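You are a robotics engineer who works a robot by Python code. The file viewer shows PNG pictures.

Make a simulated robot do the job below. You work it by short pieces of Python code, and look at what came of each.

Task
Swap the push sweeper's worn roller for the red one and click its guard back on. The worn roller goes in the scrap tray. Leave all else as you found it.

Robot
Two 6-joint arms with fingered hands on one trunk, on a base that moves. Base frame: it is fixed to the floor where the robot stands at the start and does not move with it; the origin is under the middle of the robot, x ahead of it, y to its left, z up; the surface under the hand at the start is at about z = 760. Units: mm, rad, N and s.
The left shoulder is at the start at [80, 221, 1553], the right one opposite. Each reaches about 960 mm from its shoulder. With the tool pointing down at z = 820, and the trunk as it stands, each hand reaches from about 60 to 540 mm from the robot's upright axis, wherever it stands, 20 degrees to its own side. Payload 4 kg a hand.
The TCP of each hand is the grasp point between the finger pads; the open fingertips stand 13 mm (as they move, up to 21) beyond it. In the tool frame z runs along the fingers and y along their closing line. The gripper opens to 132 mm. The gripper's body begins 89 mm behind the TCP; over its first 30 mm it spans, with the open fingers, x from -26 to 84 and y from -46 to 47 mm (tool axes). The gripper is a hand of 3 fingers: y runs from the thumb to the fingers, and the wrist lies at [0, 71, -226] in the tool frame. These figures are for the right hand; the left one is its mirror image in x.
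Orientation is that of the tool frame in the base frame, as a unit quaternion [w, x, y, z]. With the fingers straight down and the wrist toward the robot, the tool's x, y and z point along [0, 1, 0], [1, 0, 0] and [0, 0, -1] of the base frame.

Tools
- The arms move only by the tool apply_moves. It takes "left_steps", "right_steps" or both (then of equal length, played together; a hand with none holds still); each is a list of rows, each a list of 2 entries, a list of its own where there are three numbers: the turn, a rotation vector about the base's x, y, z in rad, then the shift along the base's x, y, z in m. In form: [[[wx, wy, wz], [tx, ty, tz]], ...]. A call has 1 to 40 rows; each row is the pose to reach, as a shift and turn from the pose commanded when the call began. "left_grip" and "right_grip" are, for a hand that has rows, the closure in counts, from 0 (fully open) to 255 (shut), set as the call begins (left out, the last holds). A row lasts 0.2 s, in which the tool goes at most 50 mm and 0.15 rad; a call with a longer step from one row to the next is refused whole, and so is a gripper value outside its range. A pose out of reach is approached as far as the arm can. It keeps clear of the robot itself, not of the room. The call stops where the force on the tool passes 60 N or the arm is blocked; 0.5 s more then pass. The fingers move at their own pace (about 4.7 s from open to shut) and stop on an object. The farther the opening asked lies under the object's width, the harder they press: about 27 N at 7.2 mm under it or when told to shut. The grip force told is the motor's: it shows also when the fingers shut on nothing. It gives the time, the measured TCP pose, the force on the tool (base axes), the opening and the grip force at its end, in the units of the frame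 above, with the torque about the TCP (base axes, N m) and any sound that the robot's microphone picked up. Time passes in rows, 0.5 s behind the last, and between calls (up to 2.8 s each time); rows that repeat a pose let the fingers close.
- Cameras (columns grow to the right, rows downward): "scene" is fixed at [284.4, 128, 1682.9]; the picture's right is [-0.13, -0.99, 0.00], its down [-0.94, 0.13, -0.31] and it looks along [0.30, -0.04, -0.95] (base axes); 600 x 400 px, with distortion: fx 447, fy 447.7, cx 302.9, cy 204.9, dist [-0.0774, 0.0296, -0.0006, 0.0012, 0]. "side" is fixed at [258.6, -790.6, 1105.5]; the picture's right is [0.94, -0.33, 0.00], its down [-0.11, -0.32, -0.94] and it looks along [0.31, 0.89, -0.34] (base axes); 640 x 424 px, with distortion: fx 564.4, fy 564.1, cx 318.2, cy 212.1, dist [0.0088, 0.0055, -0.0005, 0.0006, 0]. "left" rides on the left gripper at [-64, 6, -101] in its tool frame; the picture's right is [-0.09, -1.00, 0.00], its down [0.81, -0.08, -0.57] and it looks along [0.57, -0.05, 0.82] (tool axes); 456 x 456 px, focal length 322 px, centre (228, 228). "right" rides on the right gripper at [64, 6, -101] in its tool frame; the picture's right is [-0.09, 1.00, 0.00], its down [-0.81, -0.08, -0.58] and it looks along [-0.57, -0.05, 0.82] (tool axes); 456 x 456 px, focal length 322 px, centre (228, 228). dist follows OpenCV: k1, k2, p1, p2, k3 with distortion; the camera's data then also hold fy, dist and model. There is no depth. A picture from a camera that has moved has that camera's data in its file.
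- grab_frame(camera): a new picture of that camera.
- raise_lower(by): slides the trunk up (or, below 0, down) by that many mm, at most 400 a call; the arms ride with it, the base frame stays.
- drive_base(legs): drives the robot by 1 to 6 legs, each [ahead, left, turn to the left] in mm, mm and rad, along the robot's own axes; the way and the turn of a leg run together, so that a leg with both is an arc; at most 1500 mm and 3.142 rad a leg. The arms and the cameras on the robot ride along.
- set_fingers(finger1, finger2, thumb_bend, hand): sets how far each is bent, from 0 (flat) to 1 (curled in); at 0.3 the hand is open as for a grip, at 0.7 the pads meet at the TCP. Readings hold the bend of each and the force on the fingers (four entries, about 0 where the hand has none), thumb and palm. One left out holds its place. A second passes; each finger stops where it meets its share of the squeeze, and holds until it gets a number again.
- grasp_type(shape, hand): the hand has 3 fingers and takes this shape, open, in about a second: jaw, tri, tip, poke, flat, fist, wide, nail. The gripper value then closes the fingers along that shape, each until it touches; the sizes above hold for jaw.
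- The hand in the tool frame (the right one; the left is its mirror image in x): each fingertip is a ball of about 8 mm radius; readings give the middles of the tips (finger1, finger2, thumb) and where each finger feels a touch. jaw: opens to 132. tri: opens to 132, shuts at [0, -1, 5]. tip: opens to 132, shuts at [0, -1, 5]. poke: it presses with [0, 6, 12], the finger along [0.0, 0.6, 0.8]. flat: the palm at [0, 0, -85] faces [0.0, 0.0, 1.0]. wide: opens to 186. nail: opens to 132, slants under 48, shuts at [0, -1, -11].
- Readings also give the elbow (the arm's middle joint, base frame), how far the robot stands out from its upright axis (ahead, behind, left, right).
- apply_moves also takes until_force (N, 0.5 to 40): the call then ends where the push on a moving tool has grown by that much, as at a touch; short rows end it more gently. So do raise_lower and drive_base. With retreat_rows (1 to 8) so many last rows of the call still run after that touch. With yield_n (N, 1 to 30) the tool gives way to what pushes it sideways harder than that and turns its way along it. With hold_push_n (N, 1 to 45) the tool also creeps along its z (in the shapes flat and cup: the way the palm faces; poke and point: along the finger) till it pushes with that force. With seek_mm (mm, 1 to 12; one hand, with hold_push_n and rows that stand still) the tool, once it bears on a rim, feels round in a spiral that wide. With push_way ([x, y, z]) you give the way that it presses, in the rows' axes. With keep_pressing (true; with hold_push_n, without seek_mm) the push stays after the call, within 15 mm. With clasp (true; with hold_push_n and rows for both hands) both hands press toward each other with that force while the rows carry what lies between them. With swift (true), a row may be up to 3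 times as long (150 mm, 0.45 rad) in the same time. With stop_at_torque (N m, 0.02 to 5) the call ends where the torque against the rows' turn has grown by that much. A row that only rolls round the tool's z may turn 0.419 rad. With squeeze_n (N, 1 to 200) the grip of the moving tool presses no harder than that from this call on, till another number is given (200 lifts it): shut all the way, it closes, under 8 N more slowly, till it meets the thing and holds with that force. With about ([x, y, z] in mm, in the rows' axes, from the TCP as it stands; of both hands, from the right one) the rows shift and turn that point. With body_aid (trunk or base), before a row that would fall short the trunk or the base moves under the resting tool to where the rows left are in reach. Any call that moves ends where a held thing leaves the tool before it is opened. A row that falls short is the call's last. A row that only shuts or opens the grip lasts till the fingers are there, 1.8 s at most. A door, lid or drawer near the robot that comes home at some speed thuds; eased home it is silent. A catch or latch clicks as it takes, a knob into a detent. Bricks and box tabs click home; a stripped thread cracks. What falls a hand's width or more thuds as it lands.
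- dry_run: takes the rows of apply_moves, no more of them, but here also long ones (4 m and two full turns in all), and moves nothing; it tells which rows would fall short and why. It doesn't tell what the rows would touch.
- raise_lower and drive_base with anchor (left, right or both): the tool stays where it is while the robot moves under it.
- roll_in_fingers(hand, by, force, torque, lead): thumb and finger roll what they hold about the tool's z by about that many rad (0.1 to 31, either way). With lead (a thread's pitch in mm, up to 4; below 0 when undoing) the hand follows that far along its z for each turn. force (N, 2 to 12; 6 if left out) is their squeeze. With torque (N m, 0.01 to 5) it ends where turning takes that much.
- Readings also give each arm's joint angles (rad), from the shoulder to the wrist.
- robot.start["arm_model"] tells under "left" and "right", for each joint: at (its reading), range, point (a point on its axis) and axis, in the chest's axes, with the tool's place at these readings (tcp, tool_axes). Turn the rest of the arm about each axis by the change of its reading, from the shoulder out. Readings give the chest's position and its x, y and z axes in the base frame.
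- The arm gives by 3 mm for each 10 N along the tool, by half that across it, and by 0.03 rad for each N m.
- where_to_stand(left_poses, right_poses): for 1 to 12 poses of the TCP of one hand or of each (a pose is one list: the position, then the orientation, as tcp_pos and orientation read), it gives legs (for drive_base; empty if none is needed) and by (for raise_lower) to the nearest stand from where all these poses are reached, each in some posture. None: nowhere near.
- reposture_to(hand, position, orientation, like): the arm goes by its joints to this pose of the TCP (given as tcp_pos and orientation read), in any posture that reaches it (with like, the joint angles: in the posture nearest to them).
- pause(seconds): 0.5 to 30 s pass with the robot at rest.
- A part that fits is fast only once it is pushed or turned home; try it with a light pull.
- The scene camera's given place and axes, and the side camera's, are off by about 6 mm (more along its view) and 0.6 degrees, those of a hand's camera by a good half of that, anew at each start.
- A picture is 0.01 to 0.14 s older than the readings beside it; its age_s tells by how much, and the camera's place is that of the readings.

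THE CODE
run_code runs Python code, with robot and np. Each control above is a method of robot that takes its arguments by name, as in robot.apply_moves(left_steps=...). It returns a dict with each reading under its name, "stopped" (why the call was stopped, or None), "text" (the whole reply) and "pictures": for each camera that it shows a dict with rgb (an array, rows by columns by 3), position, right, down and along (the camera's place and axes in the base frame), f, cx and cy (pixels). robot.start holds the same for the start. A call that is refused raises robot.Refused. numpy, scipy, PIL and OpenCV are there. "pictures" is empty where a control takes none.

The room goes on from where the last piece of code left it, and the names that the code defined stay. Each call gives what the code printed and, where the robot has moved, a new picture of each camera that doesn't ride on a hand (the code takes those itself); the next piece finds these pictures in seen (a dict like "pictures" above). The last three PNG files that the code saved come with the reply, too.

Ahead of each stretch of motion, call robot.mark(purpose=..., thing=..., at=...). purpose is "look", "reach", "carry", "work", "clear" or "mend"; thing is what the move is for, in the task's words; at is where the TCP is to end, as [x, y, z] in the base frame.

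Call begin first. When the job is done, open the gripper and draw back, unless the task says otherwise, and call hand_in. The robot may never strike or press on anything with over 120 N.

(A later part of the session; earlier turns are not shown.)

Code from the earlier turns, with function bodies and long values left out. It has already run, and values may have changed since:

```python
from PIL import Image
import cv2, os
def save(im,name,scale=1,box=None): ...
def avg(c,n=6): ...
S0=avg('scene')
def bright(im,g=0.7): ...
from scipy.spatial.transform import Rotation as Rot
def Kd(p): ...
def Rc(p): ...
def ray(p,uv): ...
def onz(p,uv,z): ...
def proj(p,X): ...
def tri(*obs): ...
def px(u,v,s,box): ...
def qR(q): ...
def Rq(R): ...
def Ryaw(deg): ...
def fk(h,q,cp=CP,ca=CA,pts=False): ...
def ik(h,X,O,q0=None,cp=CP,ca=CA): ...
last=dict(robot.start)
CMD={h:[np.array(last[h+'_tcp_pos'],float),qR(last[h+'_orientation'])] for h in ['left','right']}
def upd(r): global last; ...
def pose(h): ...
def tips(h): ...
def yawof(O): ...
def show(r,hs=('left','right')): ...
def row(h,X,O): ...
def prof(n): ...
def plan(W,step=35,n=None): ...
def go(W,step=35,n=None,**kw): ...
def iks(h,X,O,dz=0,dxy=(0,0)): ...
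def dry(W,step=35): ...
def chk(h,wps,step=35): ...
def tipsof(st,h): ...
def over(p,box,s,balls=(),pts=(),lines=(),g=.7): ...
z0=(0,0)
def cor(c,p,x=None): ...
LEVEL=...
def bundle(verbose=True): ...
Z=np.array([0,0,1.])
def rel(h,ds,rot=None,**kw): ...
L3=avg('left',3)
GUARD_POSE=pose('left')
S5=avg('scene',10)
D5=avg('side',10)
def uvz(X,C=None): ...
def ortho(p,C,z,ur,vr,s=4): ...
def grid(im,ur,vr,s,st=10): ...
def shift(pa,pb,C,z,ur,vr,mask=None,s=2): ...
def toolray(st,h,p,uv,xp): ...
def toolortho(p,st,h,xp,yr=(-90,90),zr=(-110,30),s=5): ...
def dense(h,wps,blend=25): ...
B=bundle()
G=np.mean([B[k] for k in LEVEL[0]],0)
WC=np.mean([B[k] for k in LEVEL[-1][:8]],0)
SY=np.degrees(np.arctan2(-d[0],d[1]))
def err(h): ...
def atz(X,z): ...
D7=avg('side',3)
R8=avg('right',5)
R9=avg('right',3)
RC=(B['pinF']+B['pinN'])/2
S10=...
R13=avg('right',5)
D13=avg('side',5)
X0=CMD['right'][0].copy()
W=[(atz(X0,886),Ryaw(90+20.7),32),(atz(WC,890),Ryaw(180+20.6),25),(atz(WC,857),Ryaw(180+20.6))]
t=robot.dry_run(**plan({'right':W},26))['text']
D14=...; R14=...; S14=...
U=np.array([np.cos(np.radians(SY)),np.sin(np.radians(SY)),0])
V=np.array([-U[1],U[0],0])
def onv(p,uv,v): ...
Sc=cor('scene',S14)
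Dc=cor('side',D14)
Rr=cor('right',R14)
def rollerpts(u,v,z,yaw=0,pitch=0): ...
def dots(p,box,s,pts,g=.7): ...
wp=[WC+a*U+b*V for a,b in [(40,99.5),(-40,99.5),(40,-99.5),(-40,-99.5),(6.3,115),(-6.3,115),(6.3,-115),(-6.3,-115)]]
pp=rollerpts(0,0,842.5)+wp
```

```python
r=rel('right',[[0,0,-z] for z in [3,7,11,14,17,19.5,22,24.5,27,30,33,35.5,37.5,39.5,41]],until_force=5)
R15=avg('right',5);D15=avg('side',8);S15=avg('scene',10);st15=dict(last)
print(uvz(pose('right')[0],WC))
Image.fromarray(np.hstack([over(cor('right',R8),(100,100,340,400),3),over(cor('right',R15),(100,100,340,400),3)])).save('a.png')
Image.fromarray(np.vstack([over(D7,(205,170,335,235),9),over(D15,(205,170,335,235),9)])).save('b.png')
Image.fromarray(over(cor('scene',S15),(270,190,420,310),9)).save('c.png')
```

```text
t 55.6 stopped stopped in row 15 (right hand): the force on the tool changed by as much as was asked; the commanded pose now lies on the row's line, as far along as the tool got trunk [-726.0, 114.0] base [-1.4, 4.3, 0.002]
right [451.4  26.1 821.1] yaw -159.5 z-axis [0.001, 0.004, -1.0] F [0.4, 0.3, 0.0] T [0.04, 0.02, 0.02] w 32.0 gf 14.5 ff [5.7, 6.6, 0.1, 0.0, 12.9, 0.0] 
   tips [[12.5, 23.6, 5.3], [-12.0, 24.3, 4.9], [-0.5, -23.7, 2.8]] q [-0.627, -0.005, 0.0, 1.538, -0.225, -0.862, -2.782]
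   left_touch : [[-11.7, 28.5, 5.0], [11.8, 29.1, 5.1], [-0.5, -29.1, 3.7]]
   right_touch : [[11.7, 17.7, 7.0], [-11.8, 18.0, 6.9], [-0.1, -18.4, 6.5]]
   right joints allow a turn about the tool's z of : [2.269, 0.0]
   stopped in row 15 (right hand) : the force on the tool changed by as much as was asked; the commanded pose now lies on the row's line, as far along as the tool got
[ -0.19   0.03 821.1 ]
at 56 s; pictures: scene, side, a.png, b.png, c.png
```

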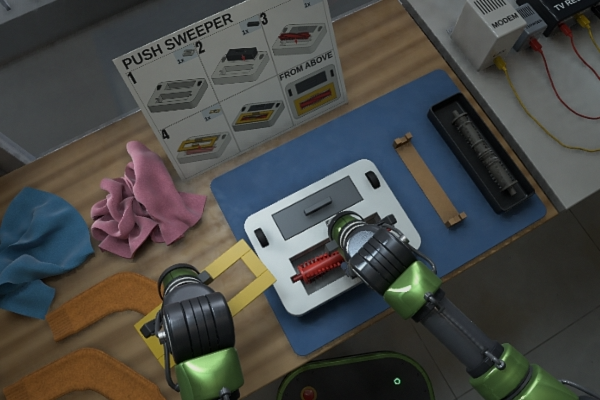

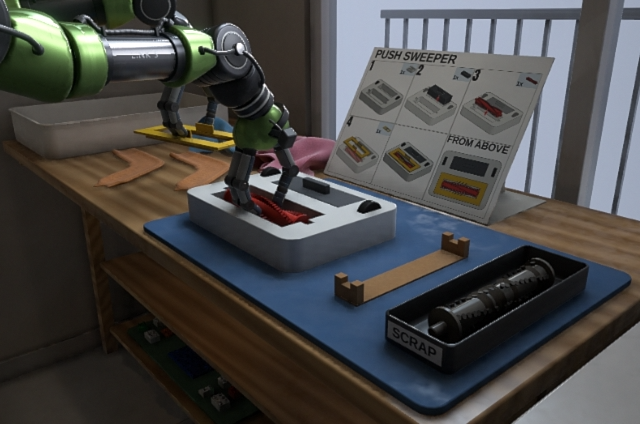

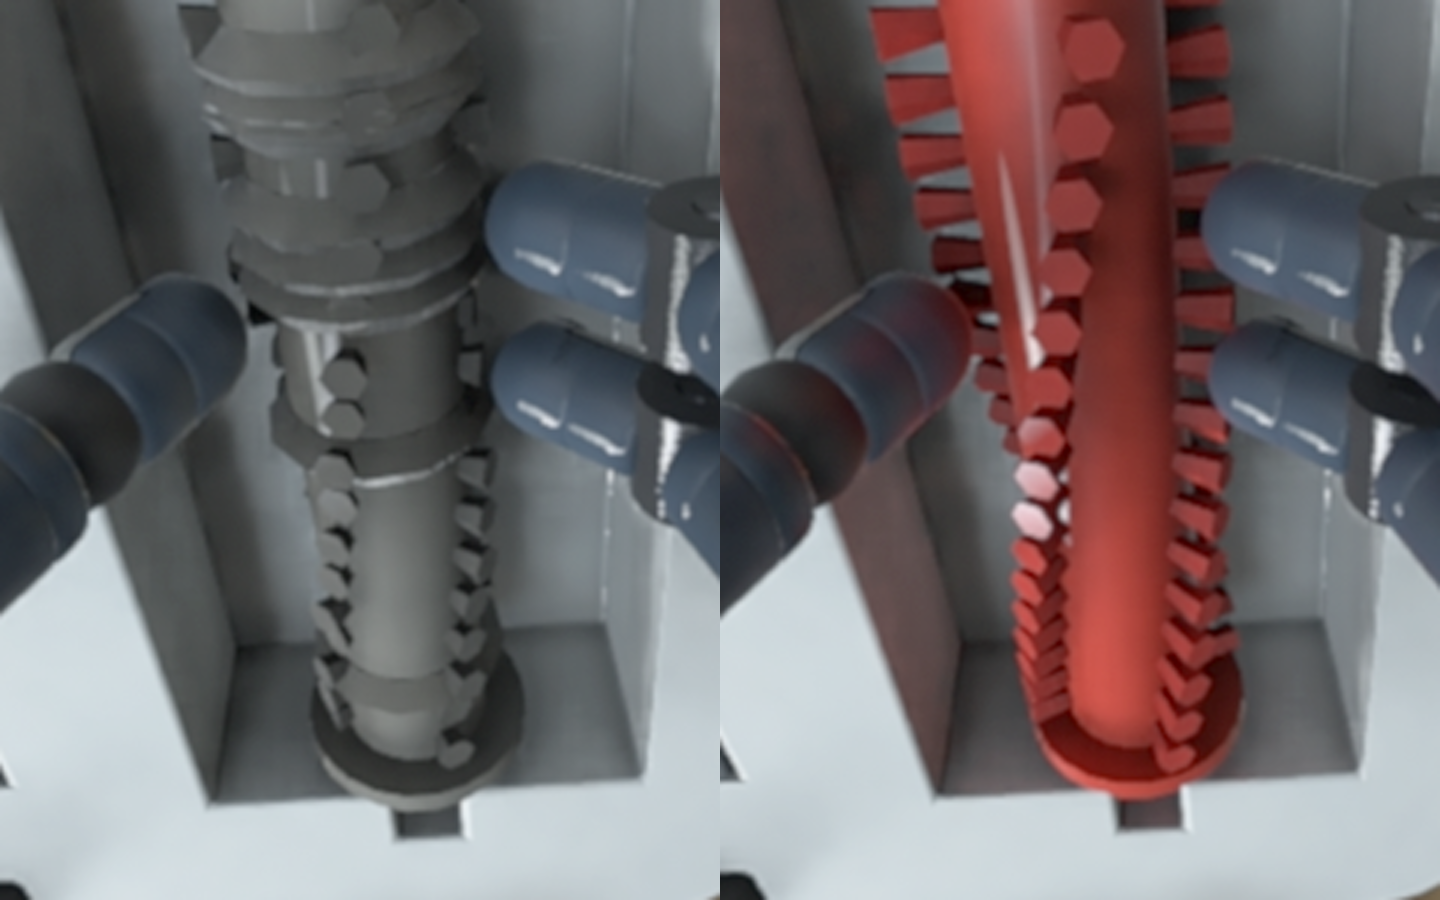

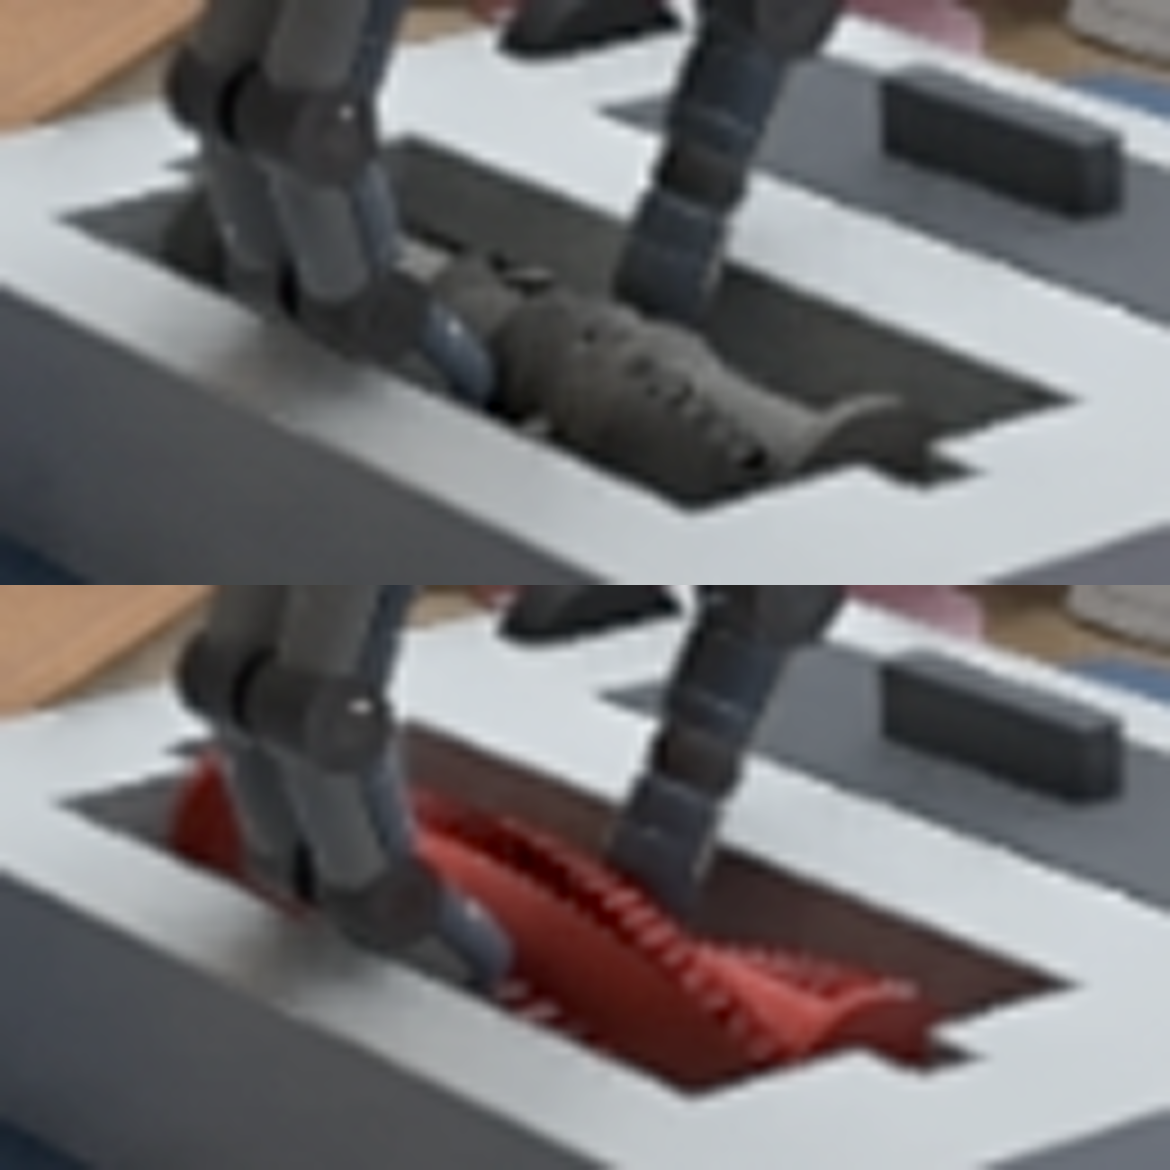

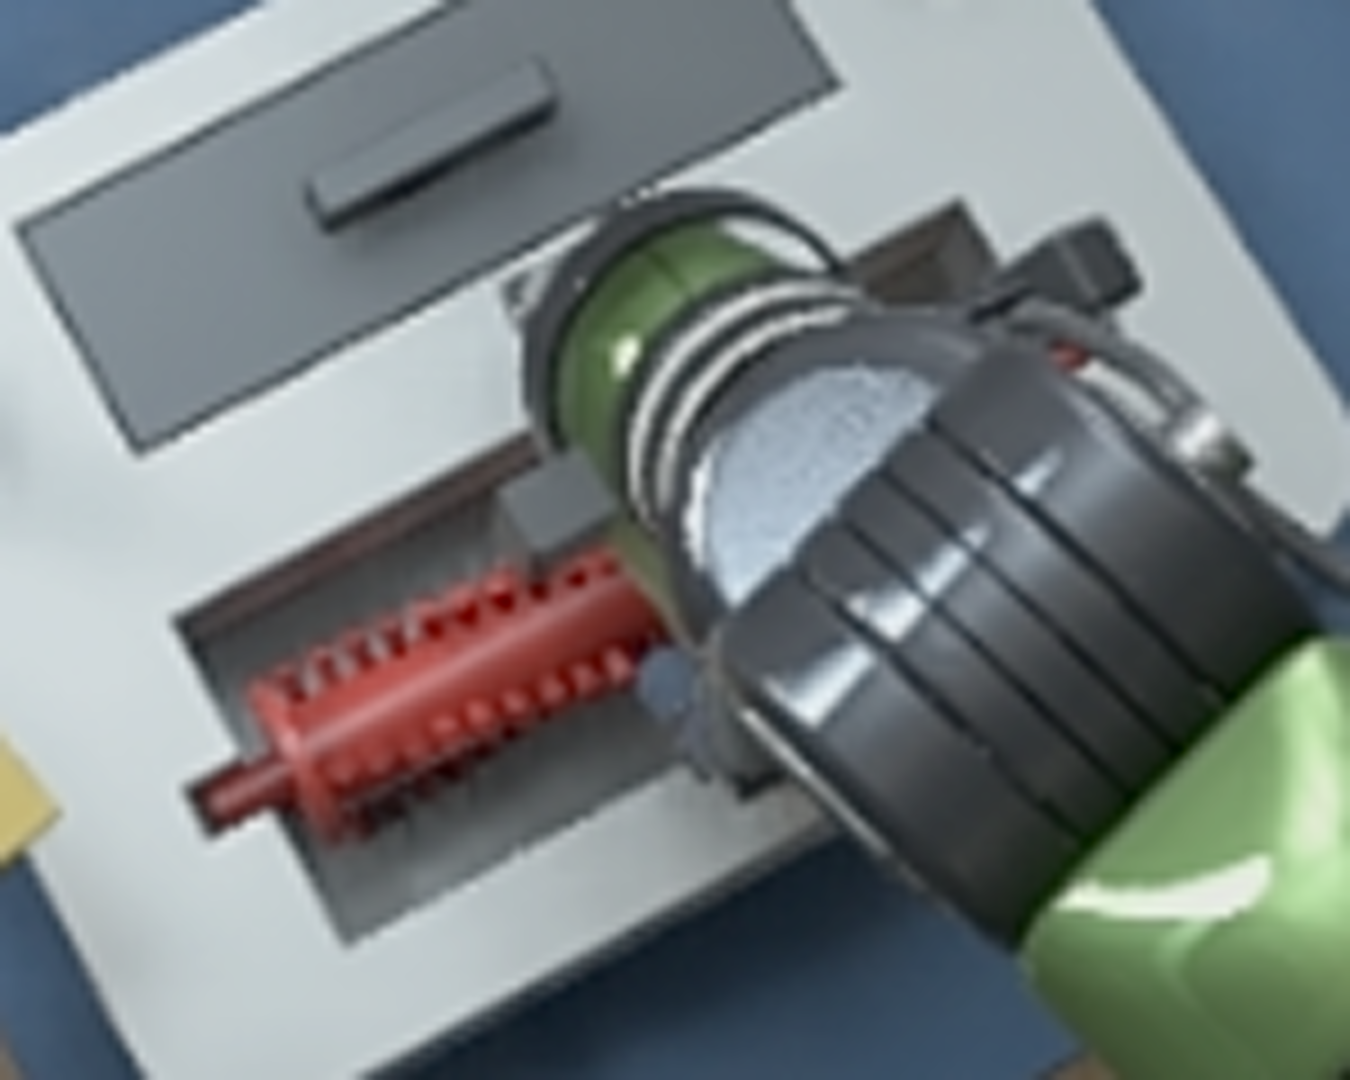

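```python
CMD['right'][1]=Ryaw(180+20.6)
X0=CMD['right'][0].copy();pk=np.array([545,-220,925.])
W=[(atz(X0,885),Ryaw(180+20.6),35),(pk,Ryaw(155))]
pl=plan({'right':W},32)['right_steps'];pl=[[[0,0,0],[0,0,0]],[[0,0,0],[0,0,0.001]]]+pl
t=robot.dry_run(right_steps=pl)['text'];print(t)
if 'every row' in t:
    robot.mark(purpose='clear',thing='red roller',at=pk.tolist())
    r=upd(robot.apply_moves(right_steps=pl,right_grip=183));show(r);CMD['right']=[pk,Ryaw(155)]
    D16=avg('side',8);S16=avg('scene',10);L16=avg('left',5);st16=dict(last)
    msk=lambda u,v:~((abs(u)<58)&(abs(v)<130))&~((v>125)&(u<95))
    print('sweeper since start',shift(cor('scene',S0),cor('scene',S16),WC,819,(-85,175),(-165,165),msk))
    save(bright(S16['rgb']),'a.png',6,(235,145,435,325))
    Image.fromarray(np.vstack([over(D5,(205,170,335,235),9),over(D16,(205,170,335,235),9)])).save('b.png')
    Image.fromarray(np.hstack([over(L3,(90,100,330,400),3),over(L16,(90,100,330,400),3)])).save('c.png')
```

```text
every row is in reach
right fingertips at the last pose, as now bent (base frame): [[519.0, -221.0, 919.0], [530.0, -199.0, 919.0], [568.0, -230.0, 921.0]]
t 59.9 stopped None trunk [-726.0, 114.0] base [-1.4, 4.3, 0.002]
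left [383.7 287.7 898.1] yaw -148.1 z-axis [-0.005, -0.004, -1.0] F [-1.3, -0.6, 0.7] T [-0.01, 0.01, 0.0] w 52.3 gf 26.9 ff [13.3, 13.0, 0.0, 0.1, 27.2, 0.0] 
   tips [[-13.0, 33.8, 4.9], [12.0, 33.7, 4.8], [0.5, -34.8, 3.4]] q [0.124, -0.365, 0.0, 2.087, -0.309, -1.094, -2.653]
right [ 546.  -221.7  926.6] yaw 155.0 z-axis [0.006, 0.006, -1.0] F [0.3, -0.3, -0.2] T [0.03, -0.03, 0.02] w 38.0 gf 0.1 ff [0.0, 0.0, 0.0, 0.0, 0.1, 0.0] 
   tips [[12.1, 27.0, 5.6], [-11.6, 27.1, 5.5], [0.1, -27.7, 4.0]] q [-0.072, 0.061, 0.0, 1.768, -0.335, -1.211, -2.615]
   left_touch : [[-10.6, 29.6, 5.3], [11.8, 28.6, 5.9], [0.0, -28.8, 3.8]]
   right joints allow a turn about the tool's z of : [1.396, -0.175]
sweeper since start {'du': np.float64(-0.53), 'dv': np.float64(0.61), 'dyaw': -0.23, 'cc': 0.992}
at 60 s; pictures: scene, side, a.png, b.png, c.png
```

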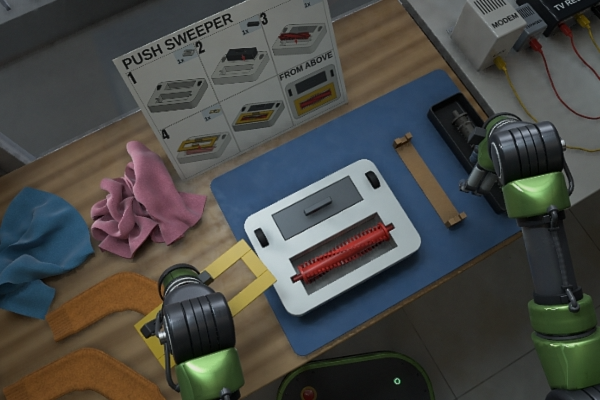

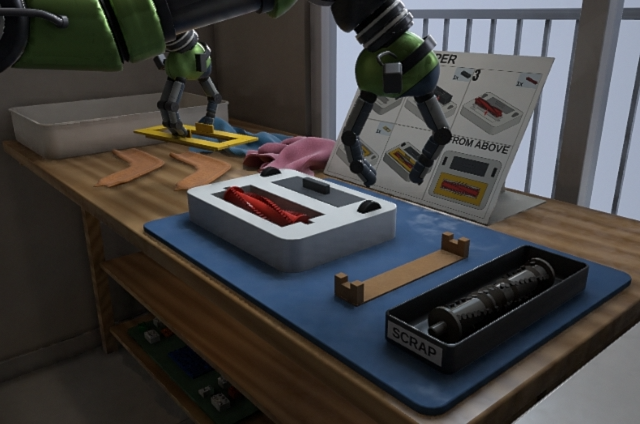

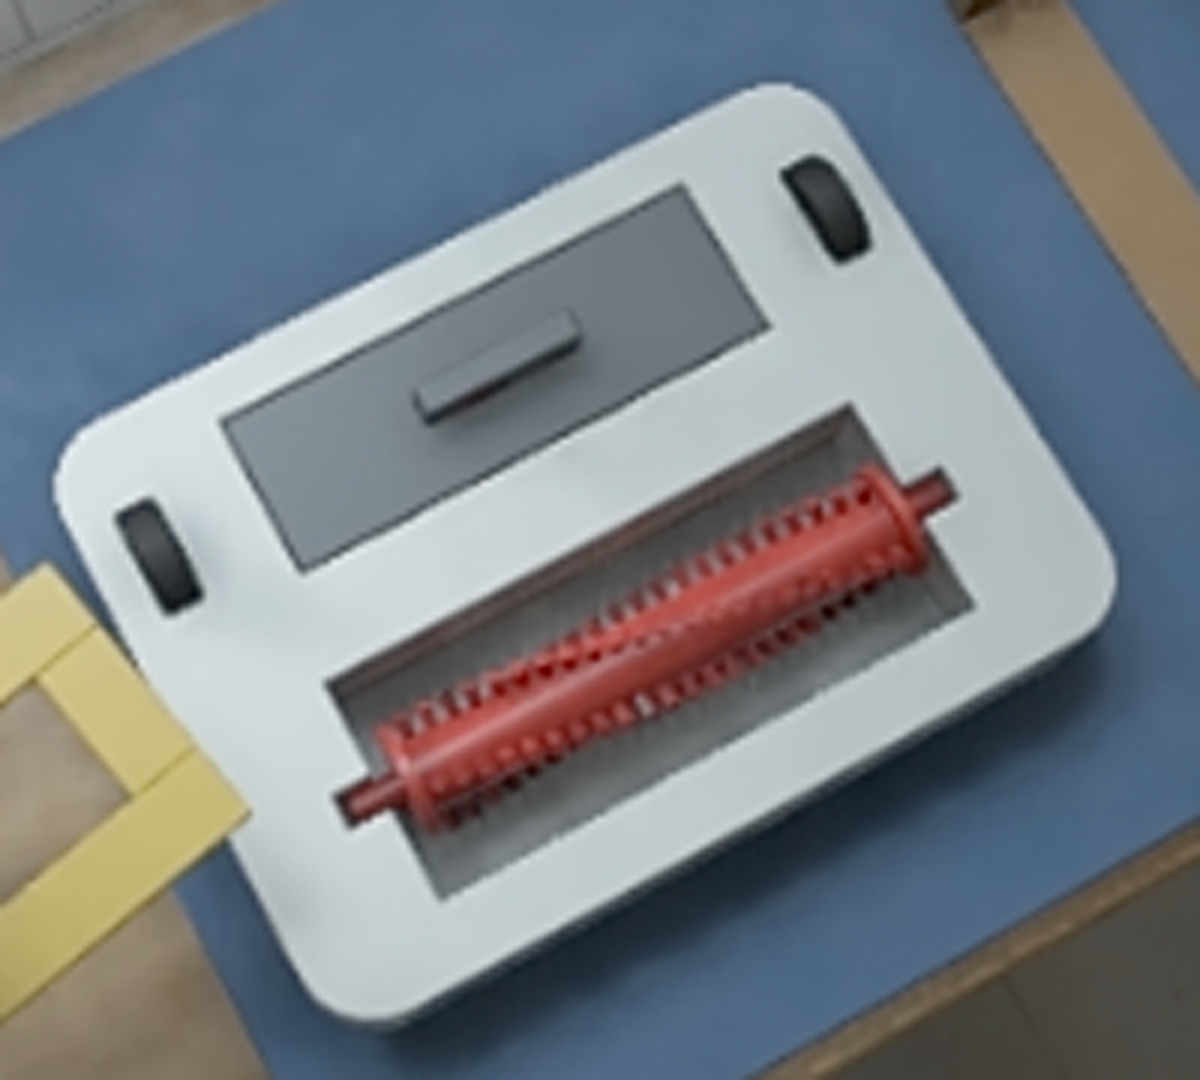

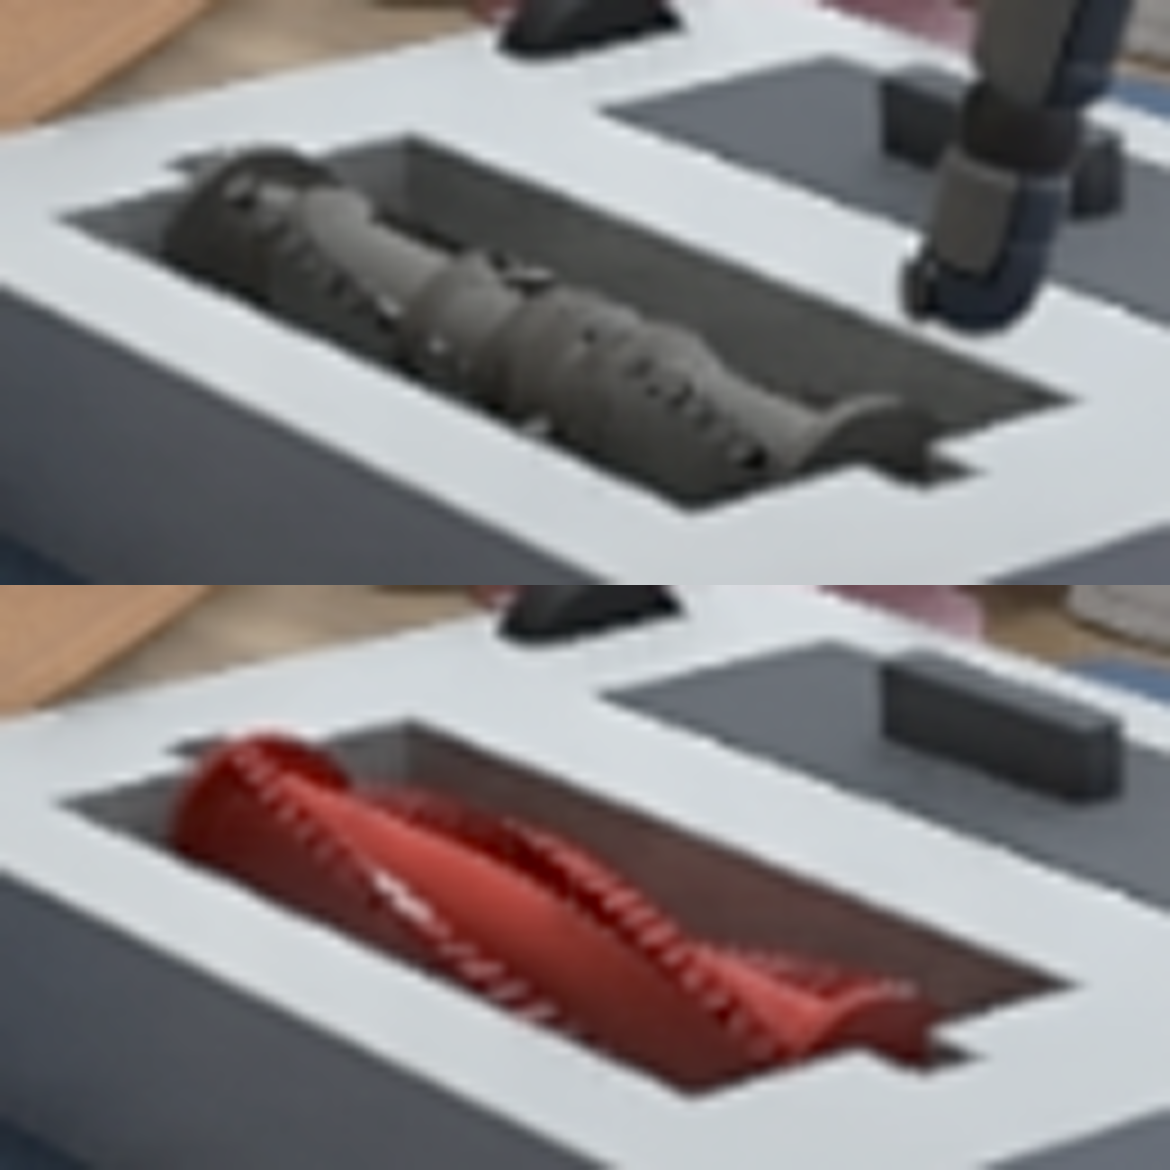

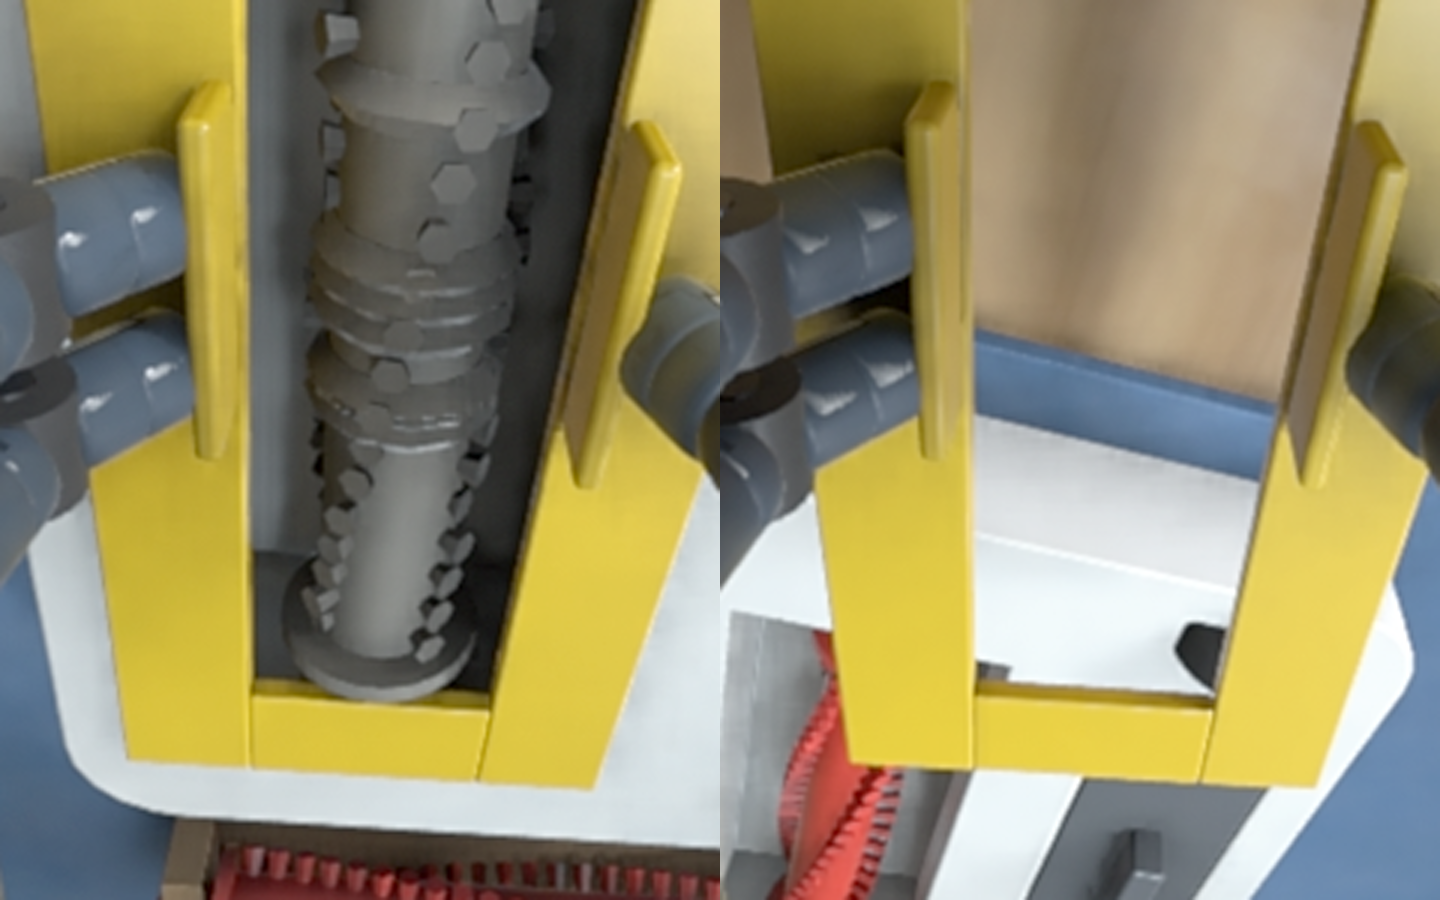

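```python
Og=Rot.from_rotvec([0,.004,0]).as_matrix()@Ryaw(-159.75)
gt=GUARD_POSE[0]-.9*U+.6*V
W=[(atz(gt,892),Og,35),(atz(gt,850),Og)]
t=robot.dry_run(**plan({'left':W+[(atz(gt,828),Og)]},30))['text'];print(t)
def gmeas():
    global Lg,Dg,Sg
    Lg=avg('left',4);Dg=avg('side',6);Sg=avg('scene',8)
if 'every row' in t:
    robot.mark(purpose='carry',thing='guard',at=gt.tolist())
    r=go({'left':W},step=30)
    gmeas()
    Image.fromarray(over(cor('left',Lg),(0,0,456,456),3,pts=[B[k] for k in LEVEL[-1]])).save('a.png')
    dz=pose('left')[0][2]-GUARD_POSE[0][2]
    Rz=Rot.from_euler('z',-.23,degrees=True).as_matrix()
    GT=[G+Rz@(B[k]-G)-.53*U+.6*V for k in LEVEL[0]]
    Image.fromarray(over(cor('scene',Sg),(265,190,425,315),9,pts=[x+dz*Z for x in GT])).save('b.png')
    Image.fromarray(over(cor('side',Dg),(190,150,350,245),9,pts=[x+dz*Z for x in GT])).save('c.png')
```

```text
every row is in reach
left fingertips at the last pose, as now bent (base frame): [[415.0, 23.0, 826.0], [424.0, 1.0, 826.0], [484.0, 36.0, 827.0]]
t 63.2 stopped None trunk [-726.0, 114.0] base [-1.4, 4.3, 0.002]
left [451.8  23.8 853.7] yaw -159.6 z-axis [-0.006, -0.001, -1.0] F [-0.7, 0.5, 0.1] T [0.0, 0.0, -0.04] w 52.3 gf 27.3 ff [13.3, 13.1, 0.0, 0.0, 27.1, 0.0] 
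   tips [[-13.0, 33.8, 4.9], [12.0, 33.7, 4.8], [0.5, -34.8, 3.4]] q [-0.625, -0.016, 0.0, 1.642, -0.592, -1.253, -2.079]
   left_touch : [[-10.8, 28.5, 5.0], [11.5, 28.6, 5.1], [-0.8, -28.8, 4.0]]
   left joints allow a turn about the tool's z of : [0.698, -1.222]
at 63 s; pictures: scene, side, a.png, b.png, c.png
```

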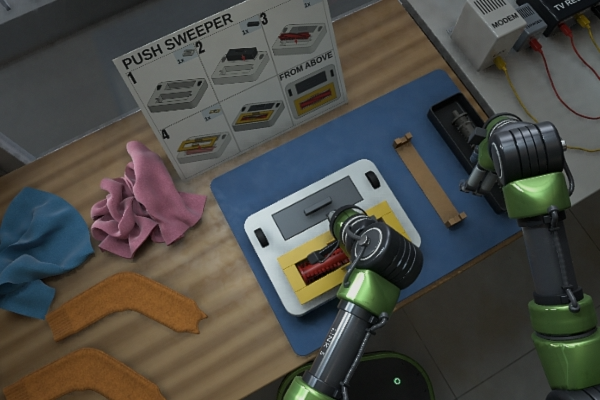

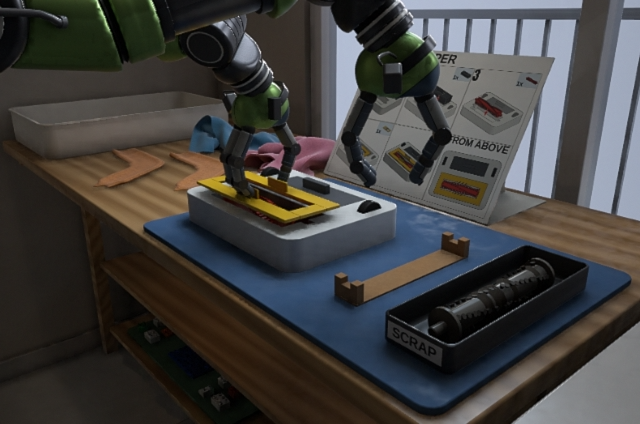

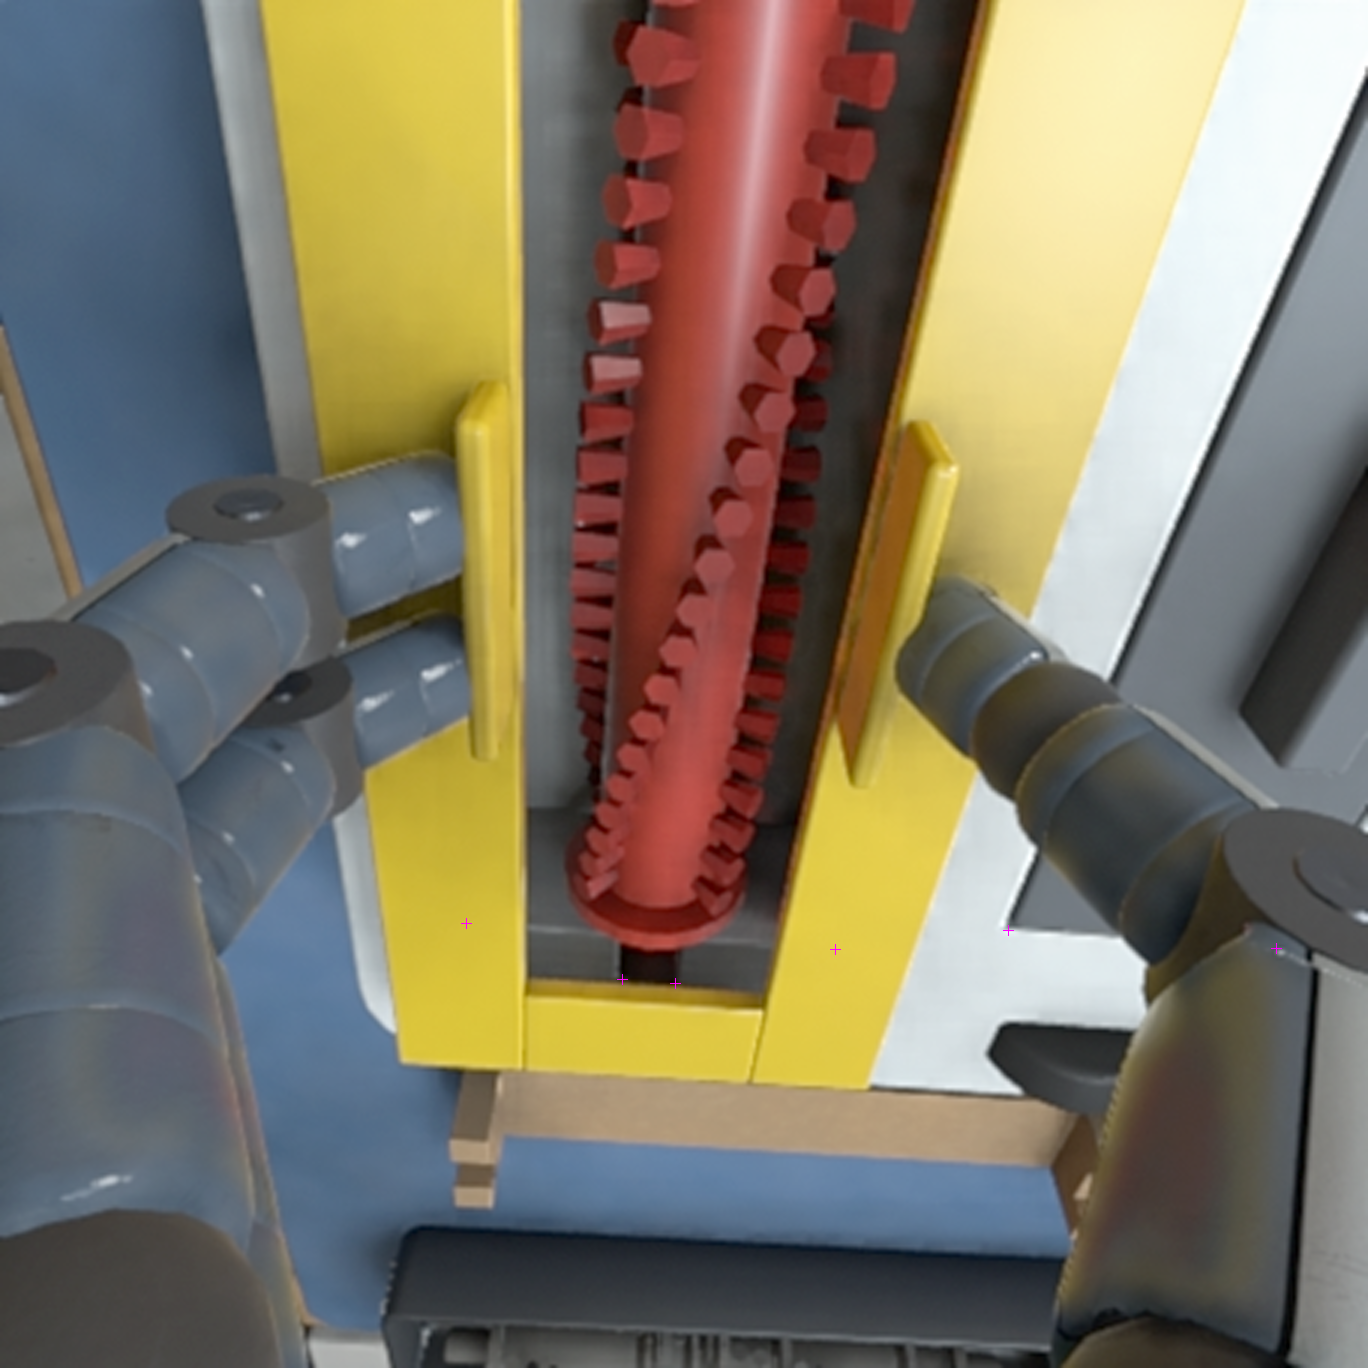

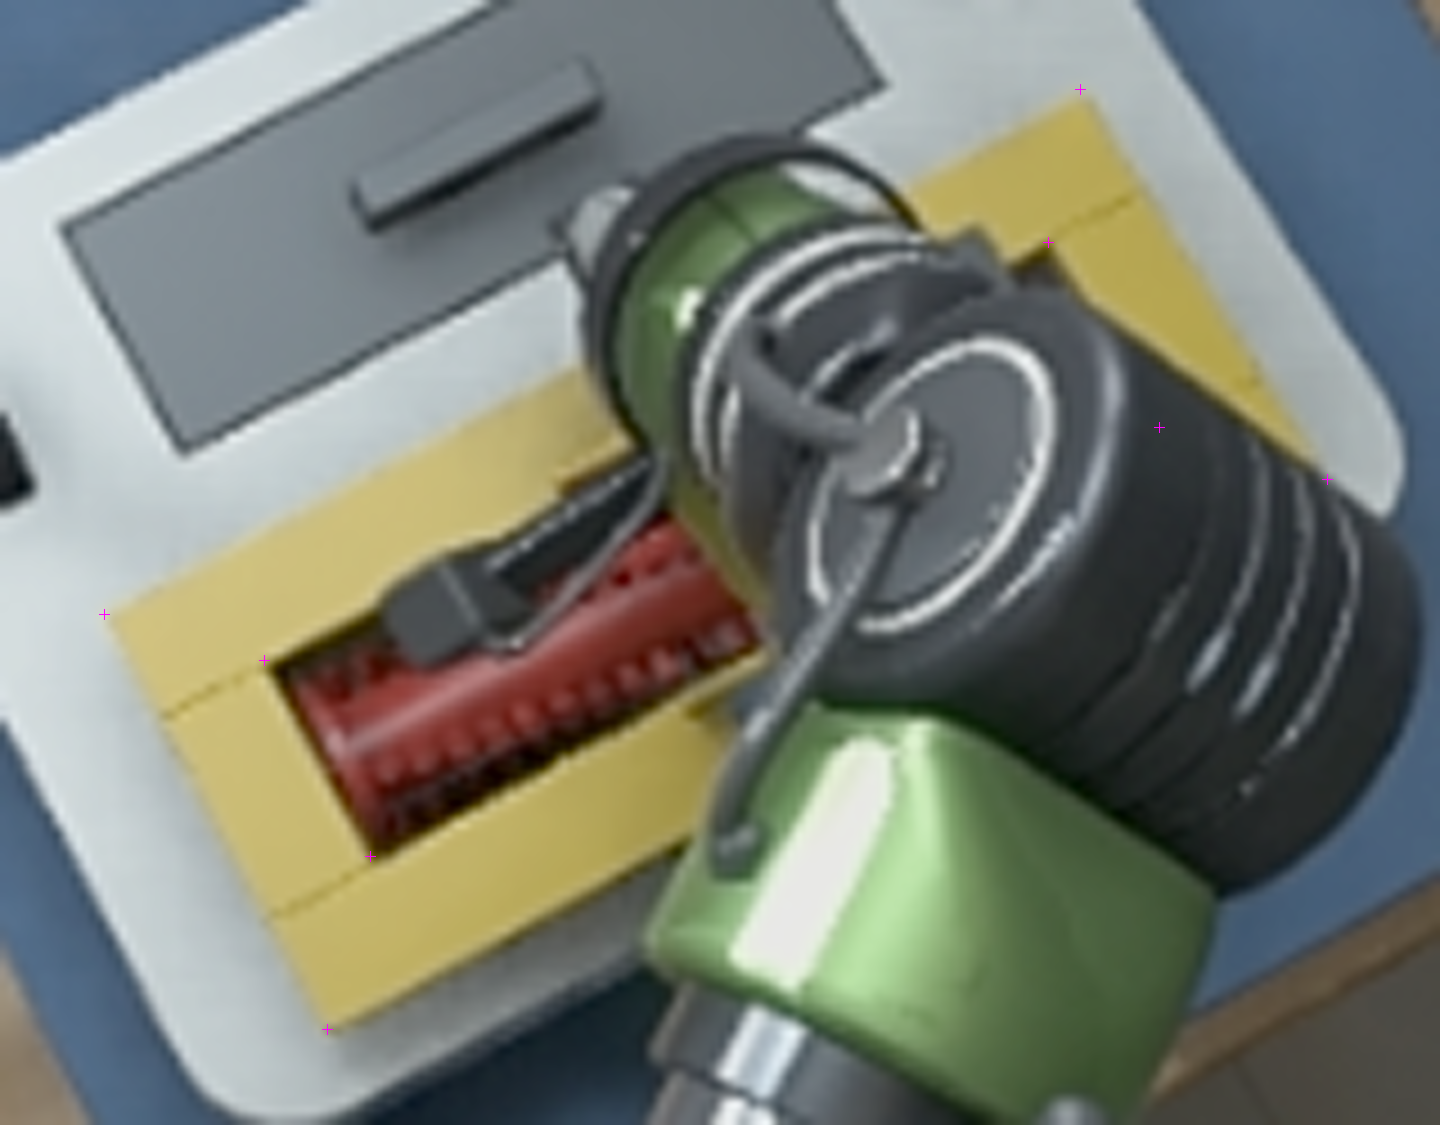

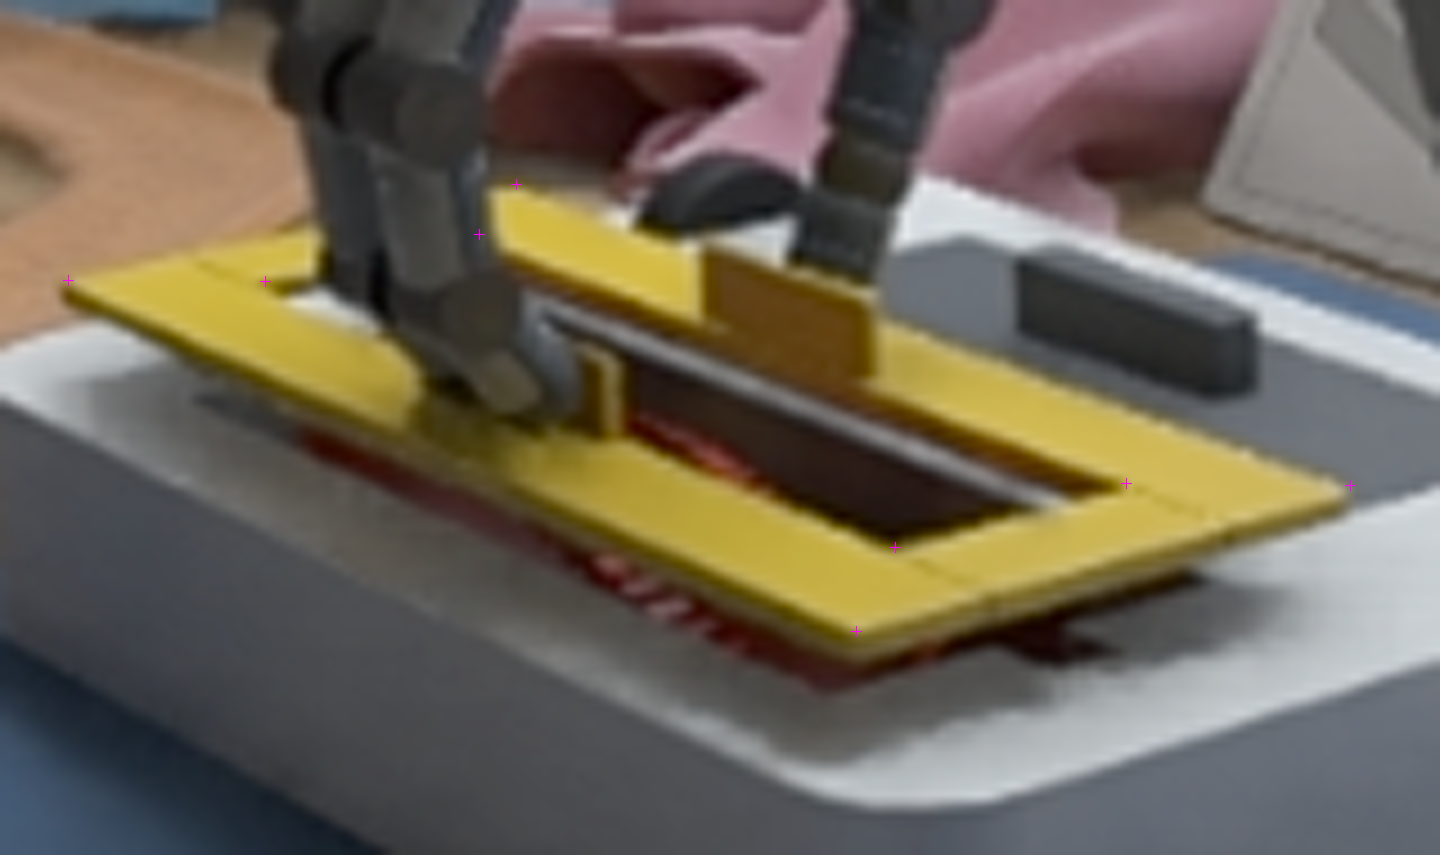

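```python
r=rel('left',[[.7,.6,-2.5],[1.4,1.2,-6],[1.4,1.2,-9],[1.4,1.2,-11.5],[1.4,1.2,-13.5],[1.4,1.2,-15]],until_force=6)
gmeas()
Image.fromarray(np.hstack([over(L3,(90,200,380,400),2.5),over(Lg,(90,200,380,400),2.5)])).save('a.png')
Image.fromarray(over(cor('scene',Sg),(265,190,425,315),9,pts=GT)).save('b.png')
Image.fromarray(over(cor('side',Dg),(190,150,350,245),9,pts=GT)).save('c.png')
```

```text
t 64.6 stopped None trunk [-726.0, 114.0] base [-1.4, 4.3, 0.002]
left [452.7  24.7 840.6] yaw -159.6 z-axis [-0.001, -0.002, -1.0] F [0.5, 0.8, 4.2] T [0.06, -0.02, 0.01] w 52.2 gf 27.1 ff [14.6, 13.7, 0.1, 0.0, 29.2, 0.0] 
   tips [[-13.0, 33.8, 4.9], [12.0, 33.7, 4.8], [0.5, -34.8, 3.4]] q [-0.623, -0.014, 0.0, 1.602, -0.6, -1.216, -2.058]
   left_touch : [[-12.3, 30.7, 6.7], [11.2, 28.6, 6.0], [0.3, -30.3, 4.7]]
   left joints allow a turn about the tool's z of : [0.698, -1.396]
   heard : snap
at 65 s; pictures: scene, side, a.png, b.png, c.png
```

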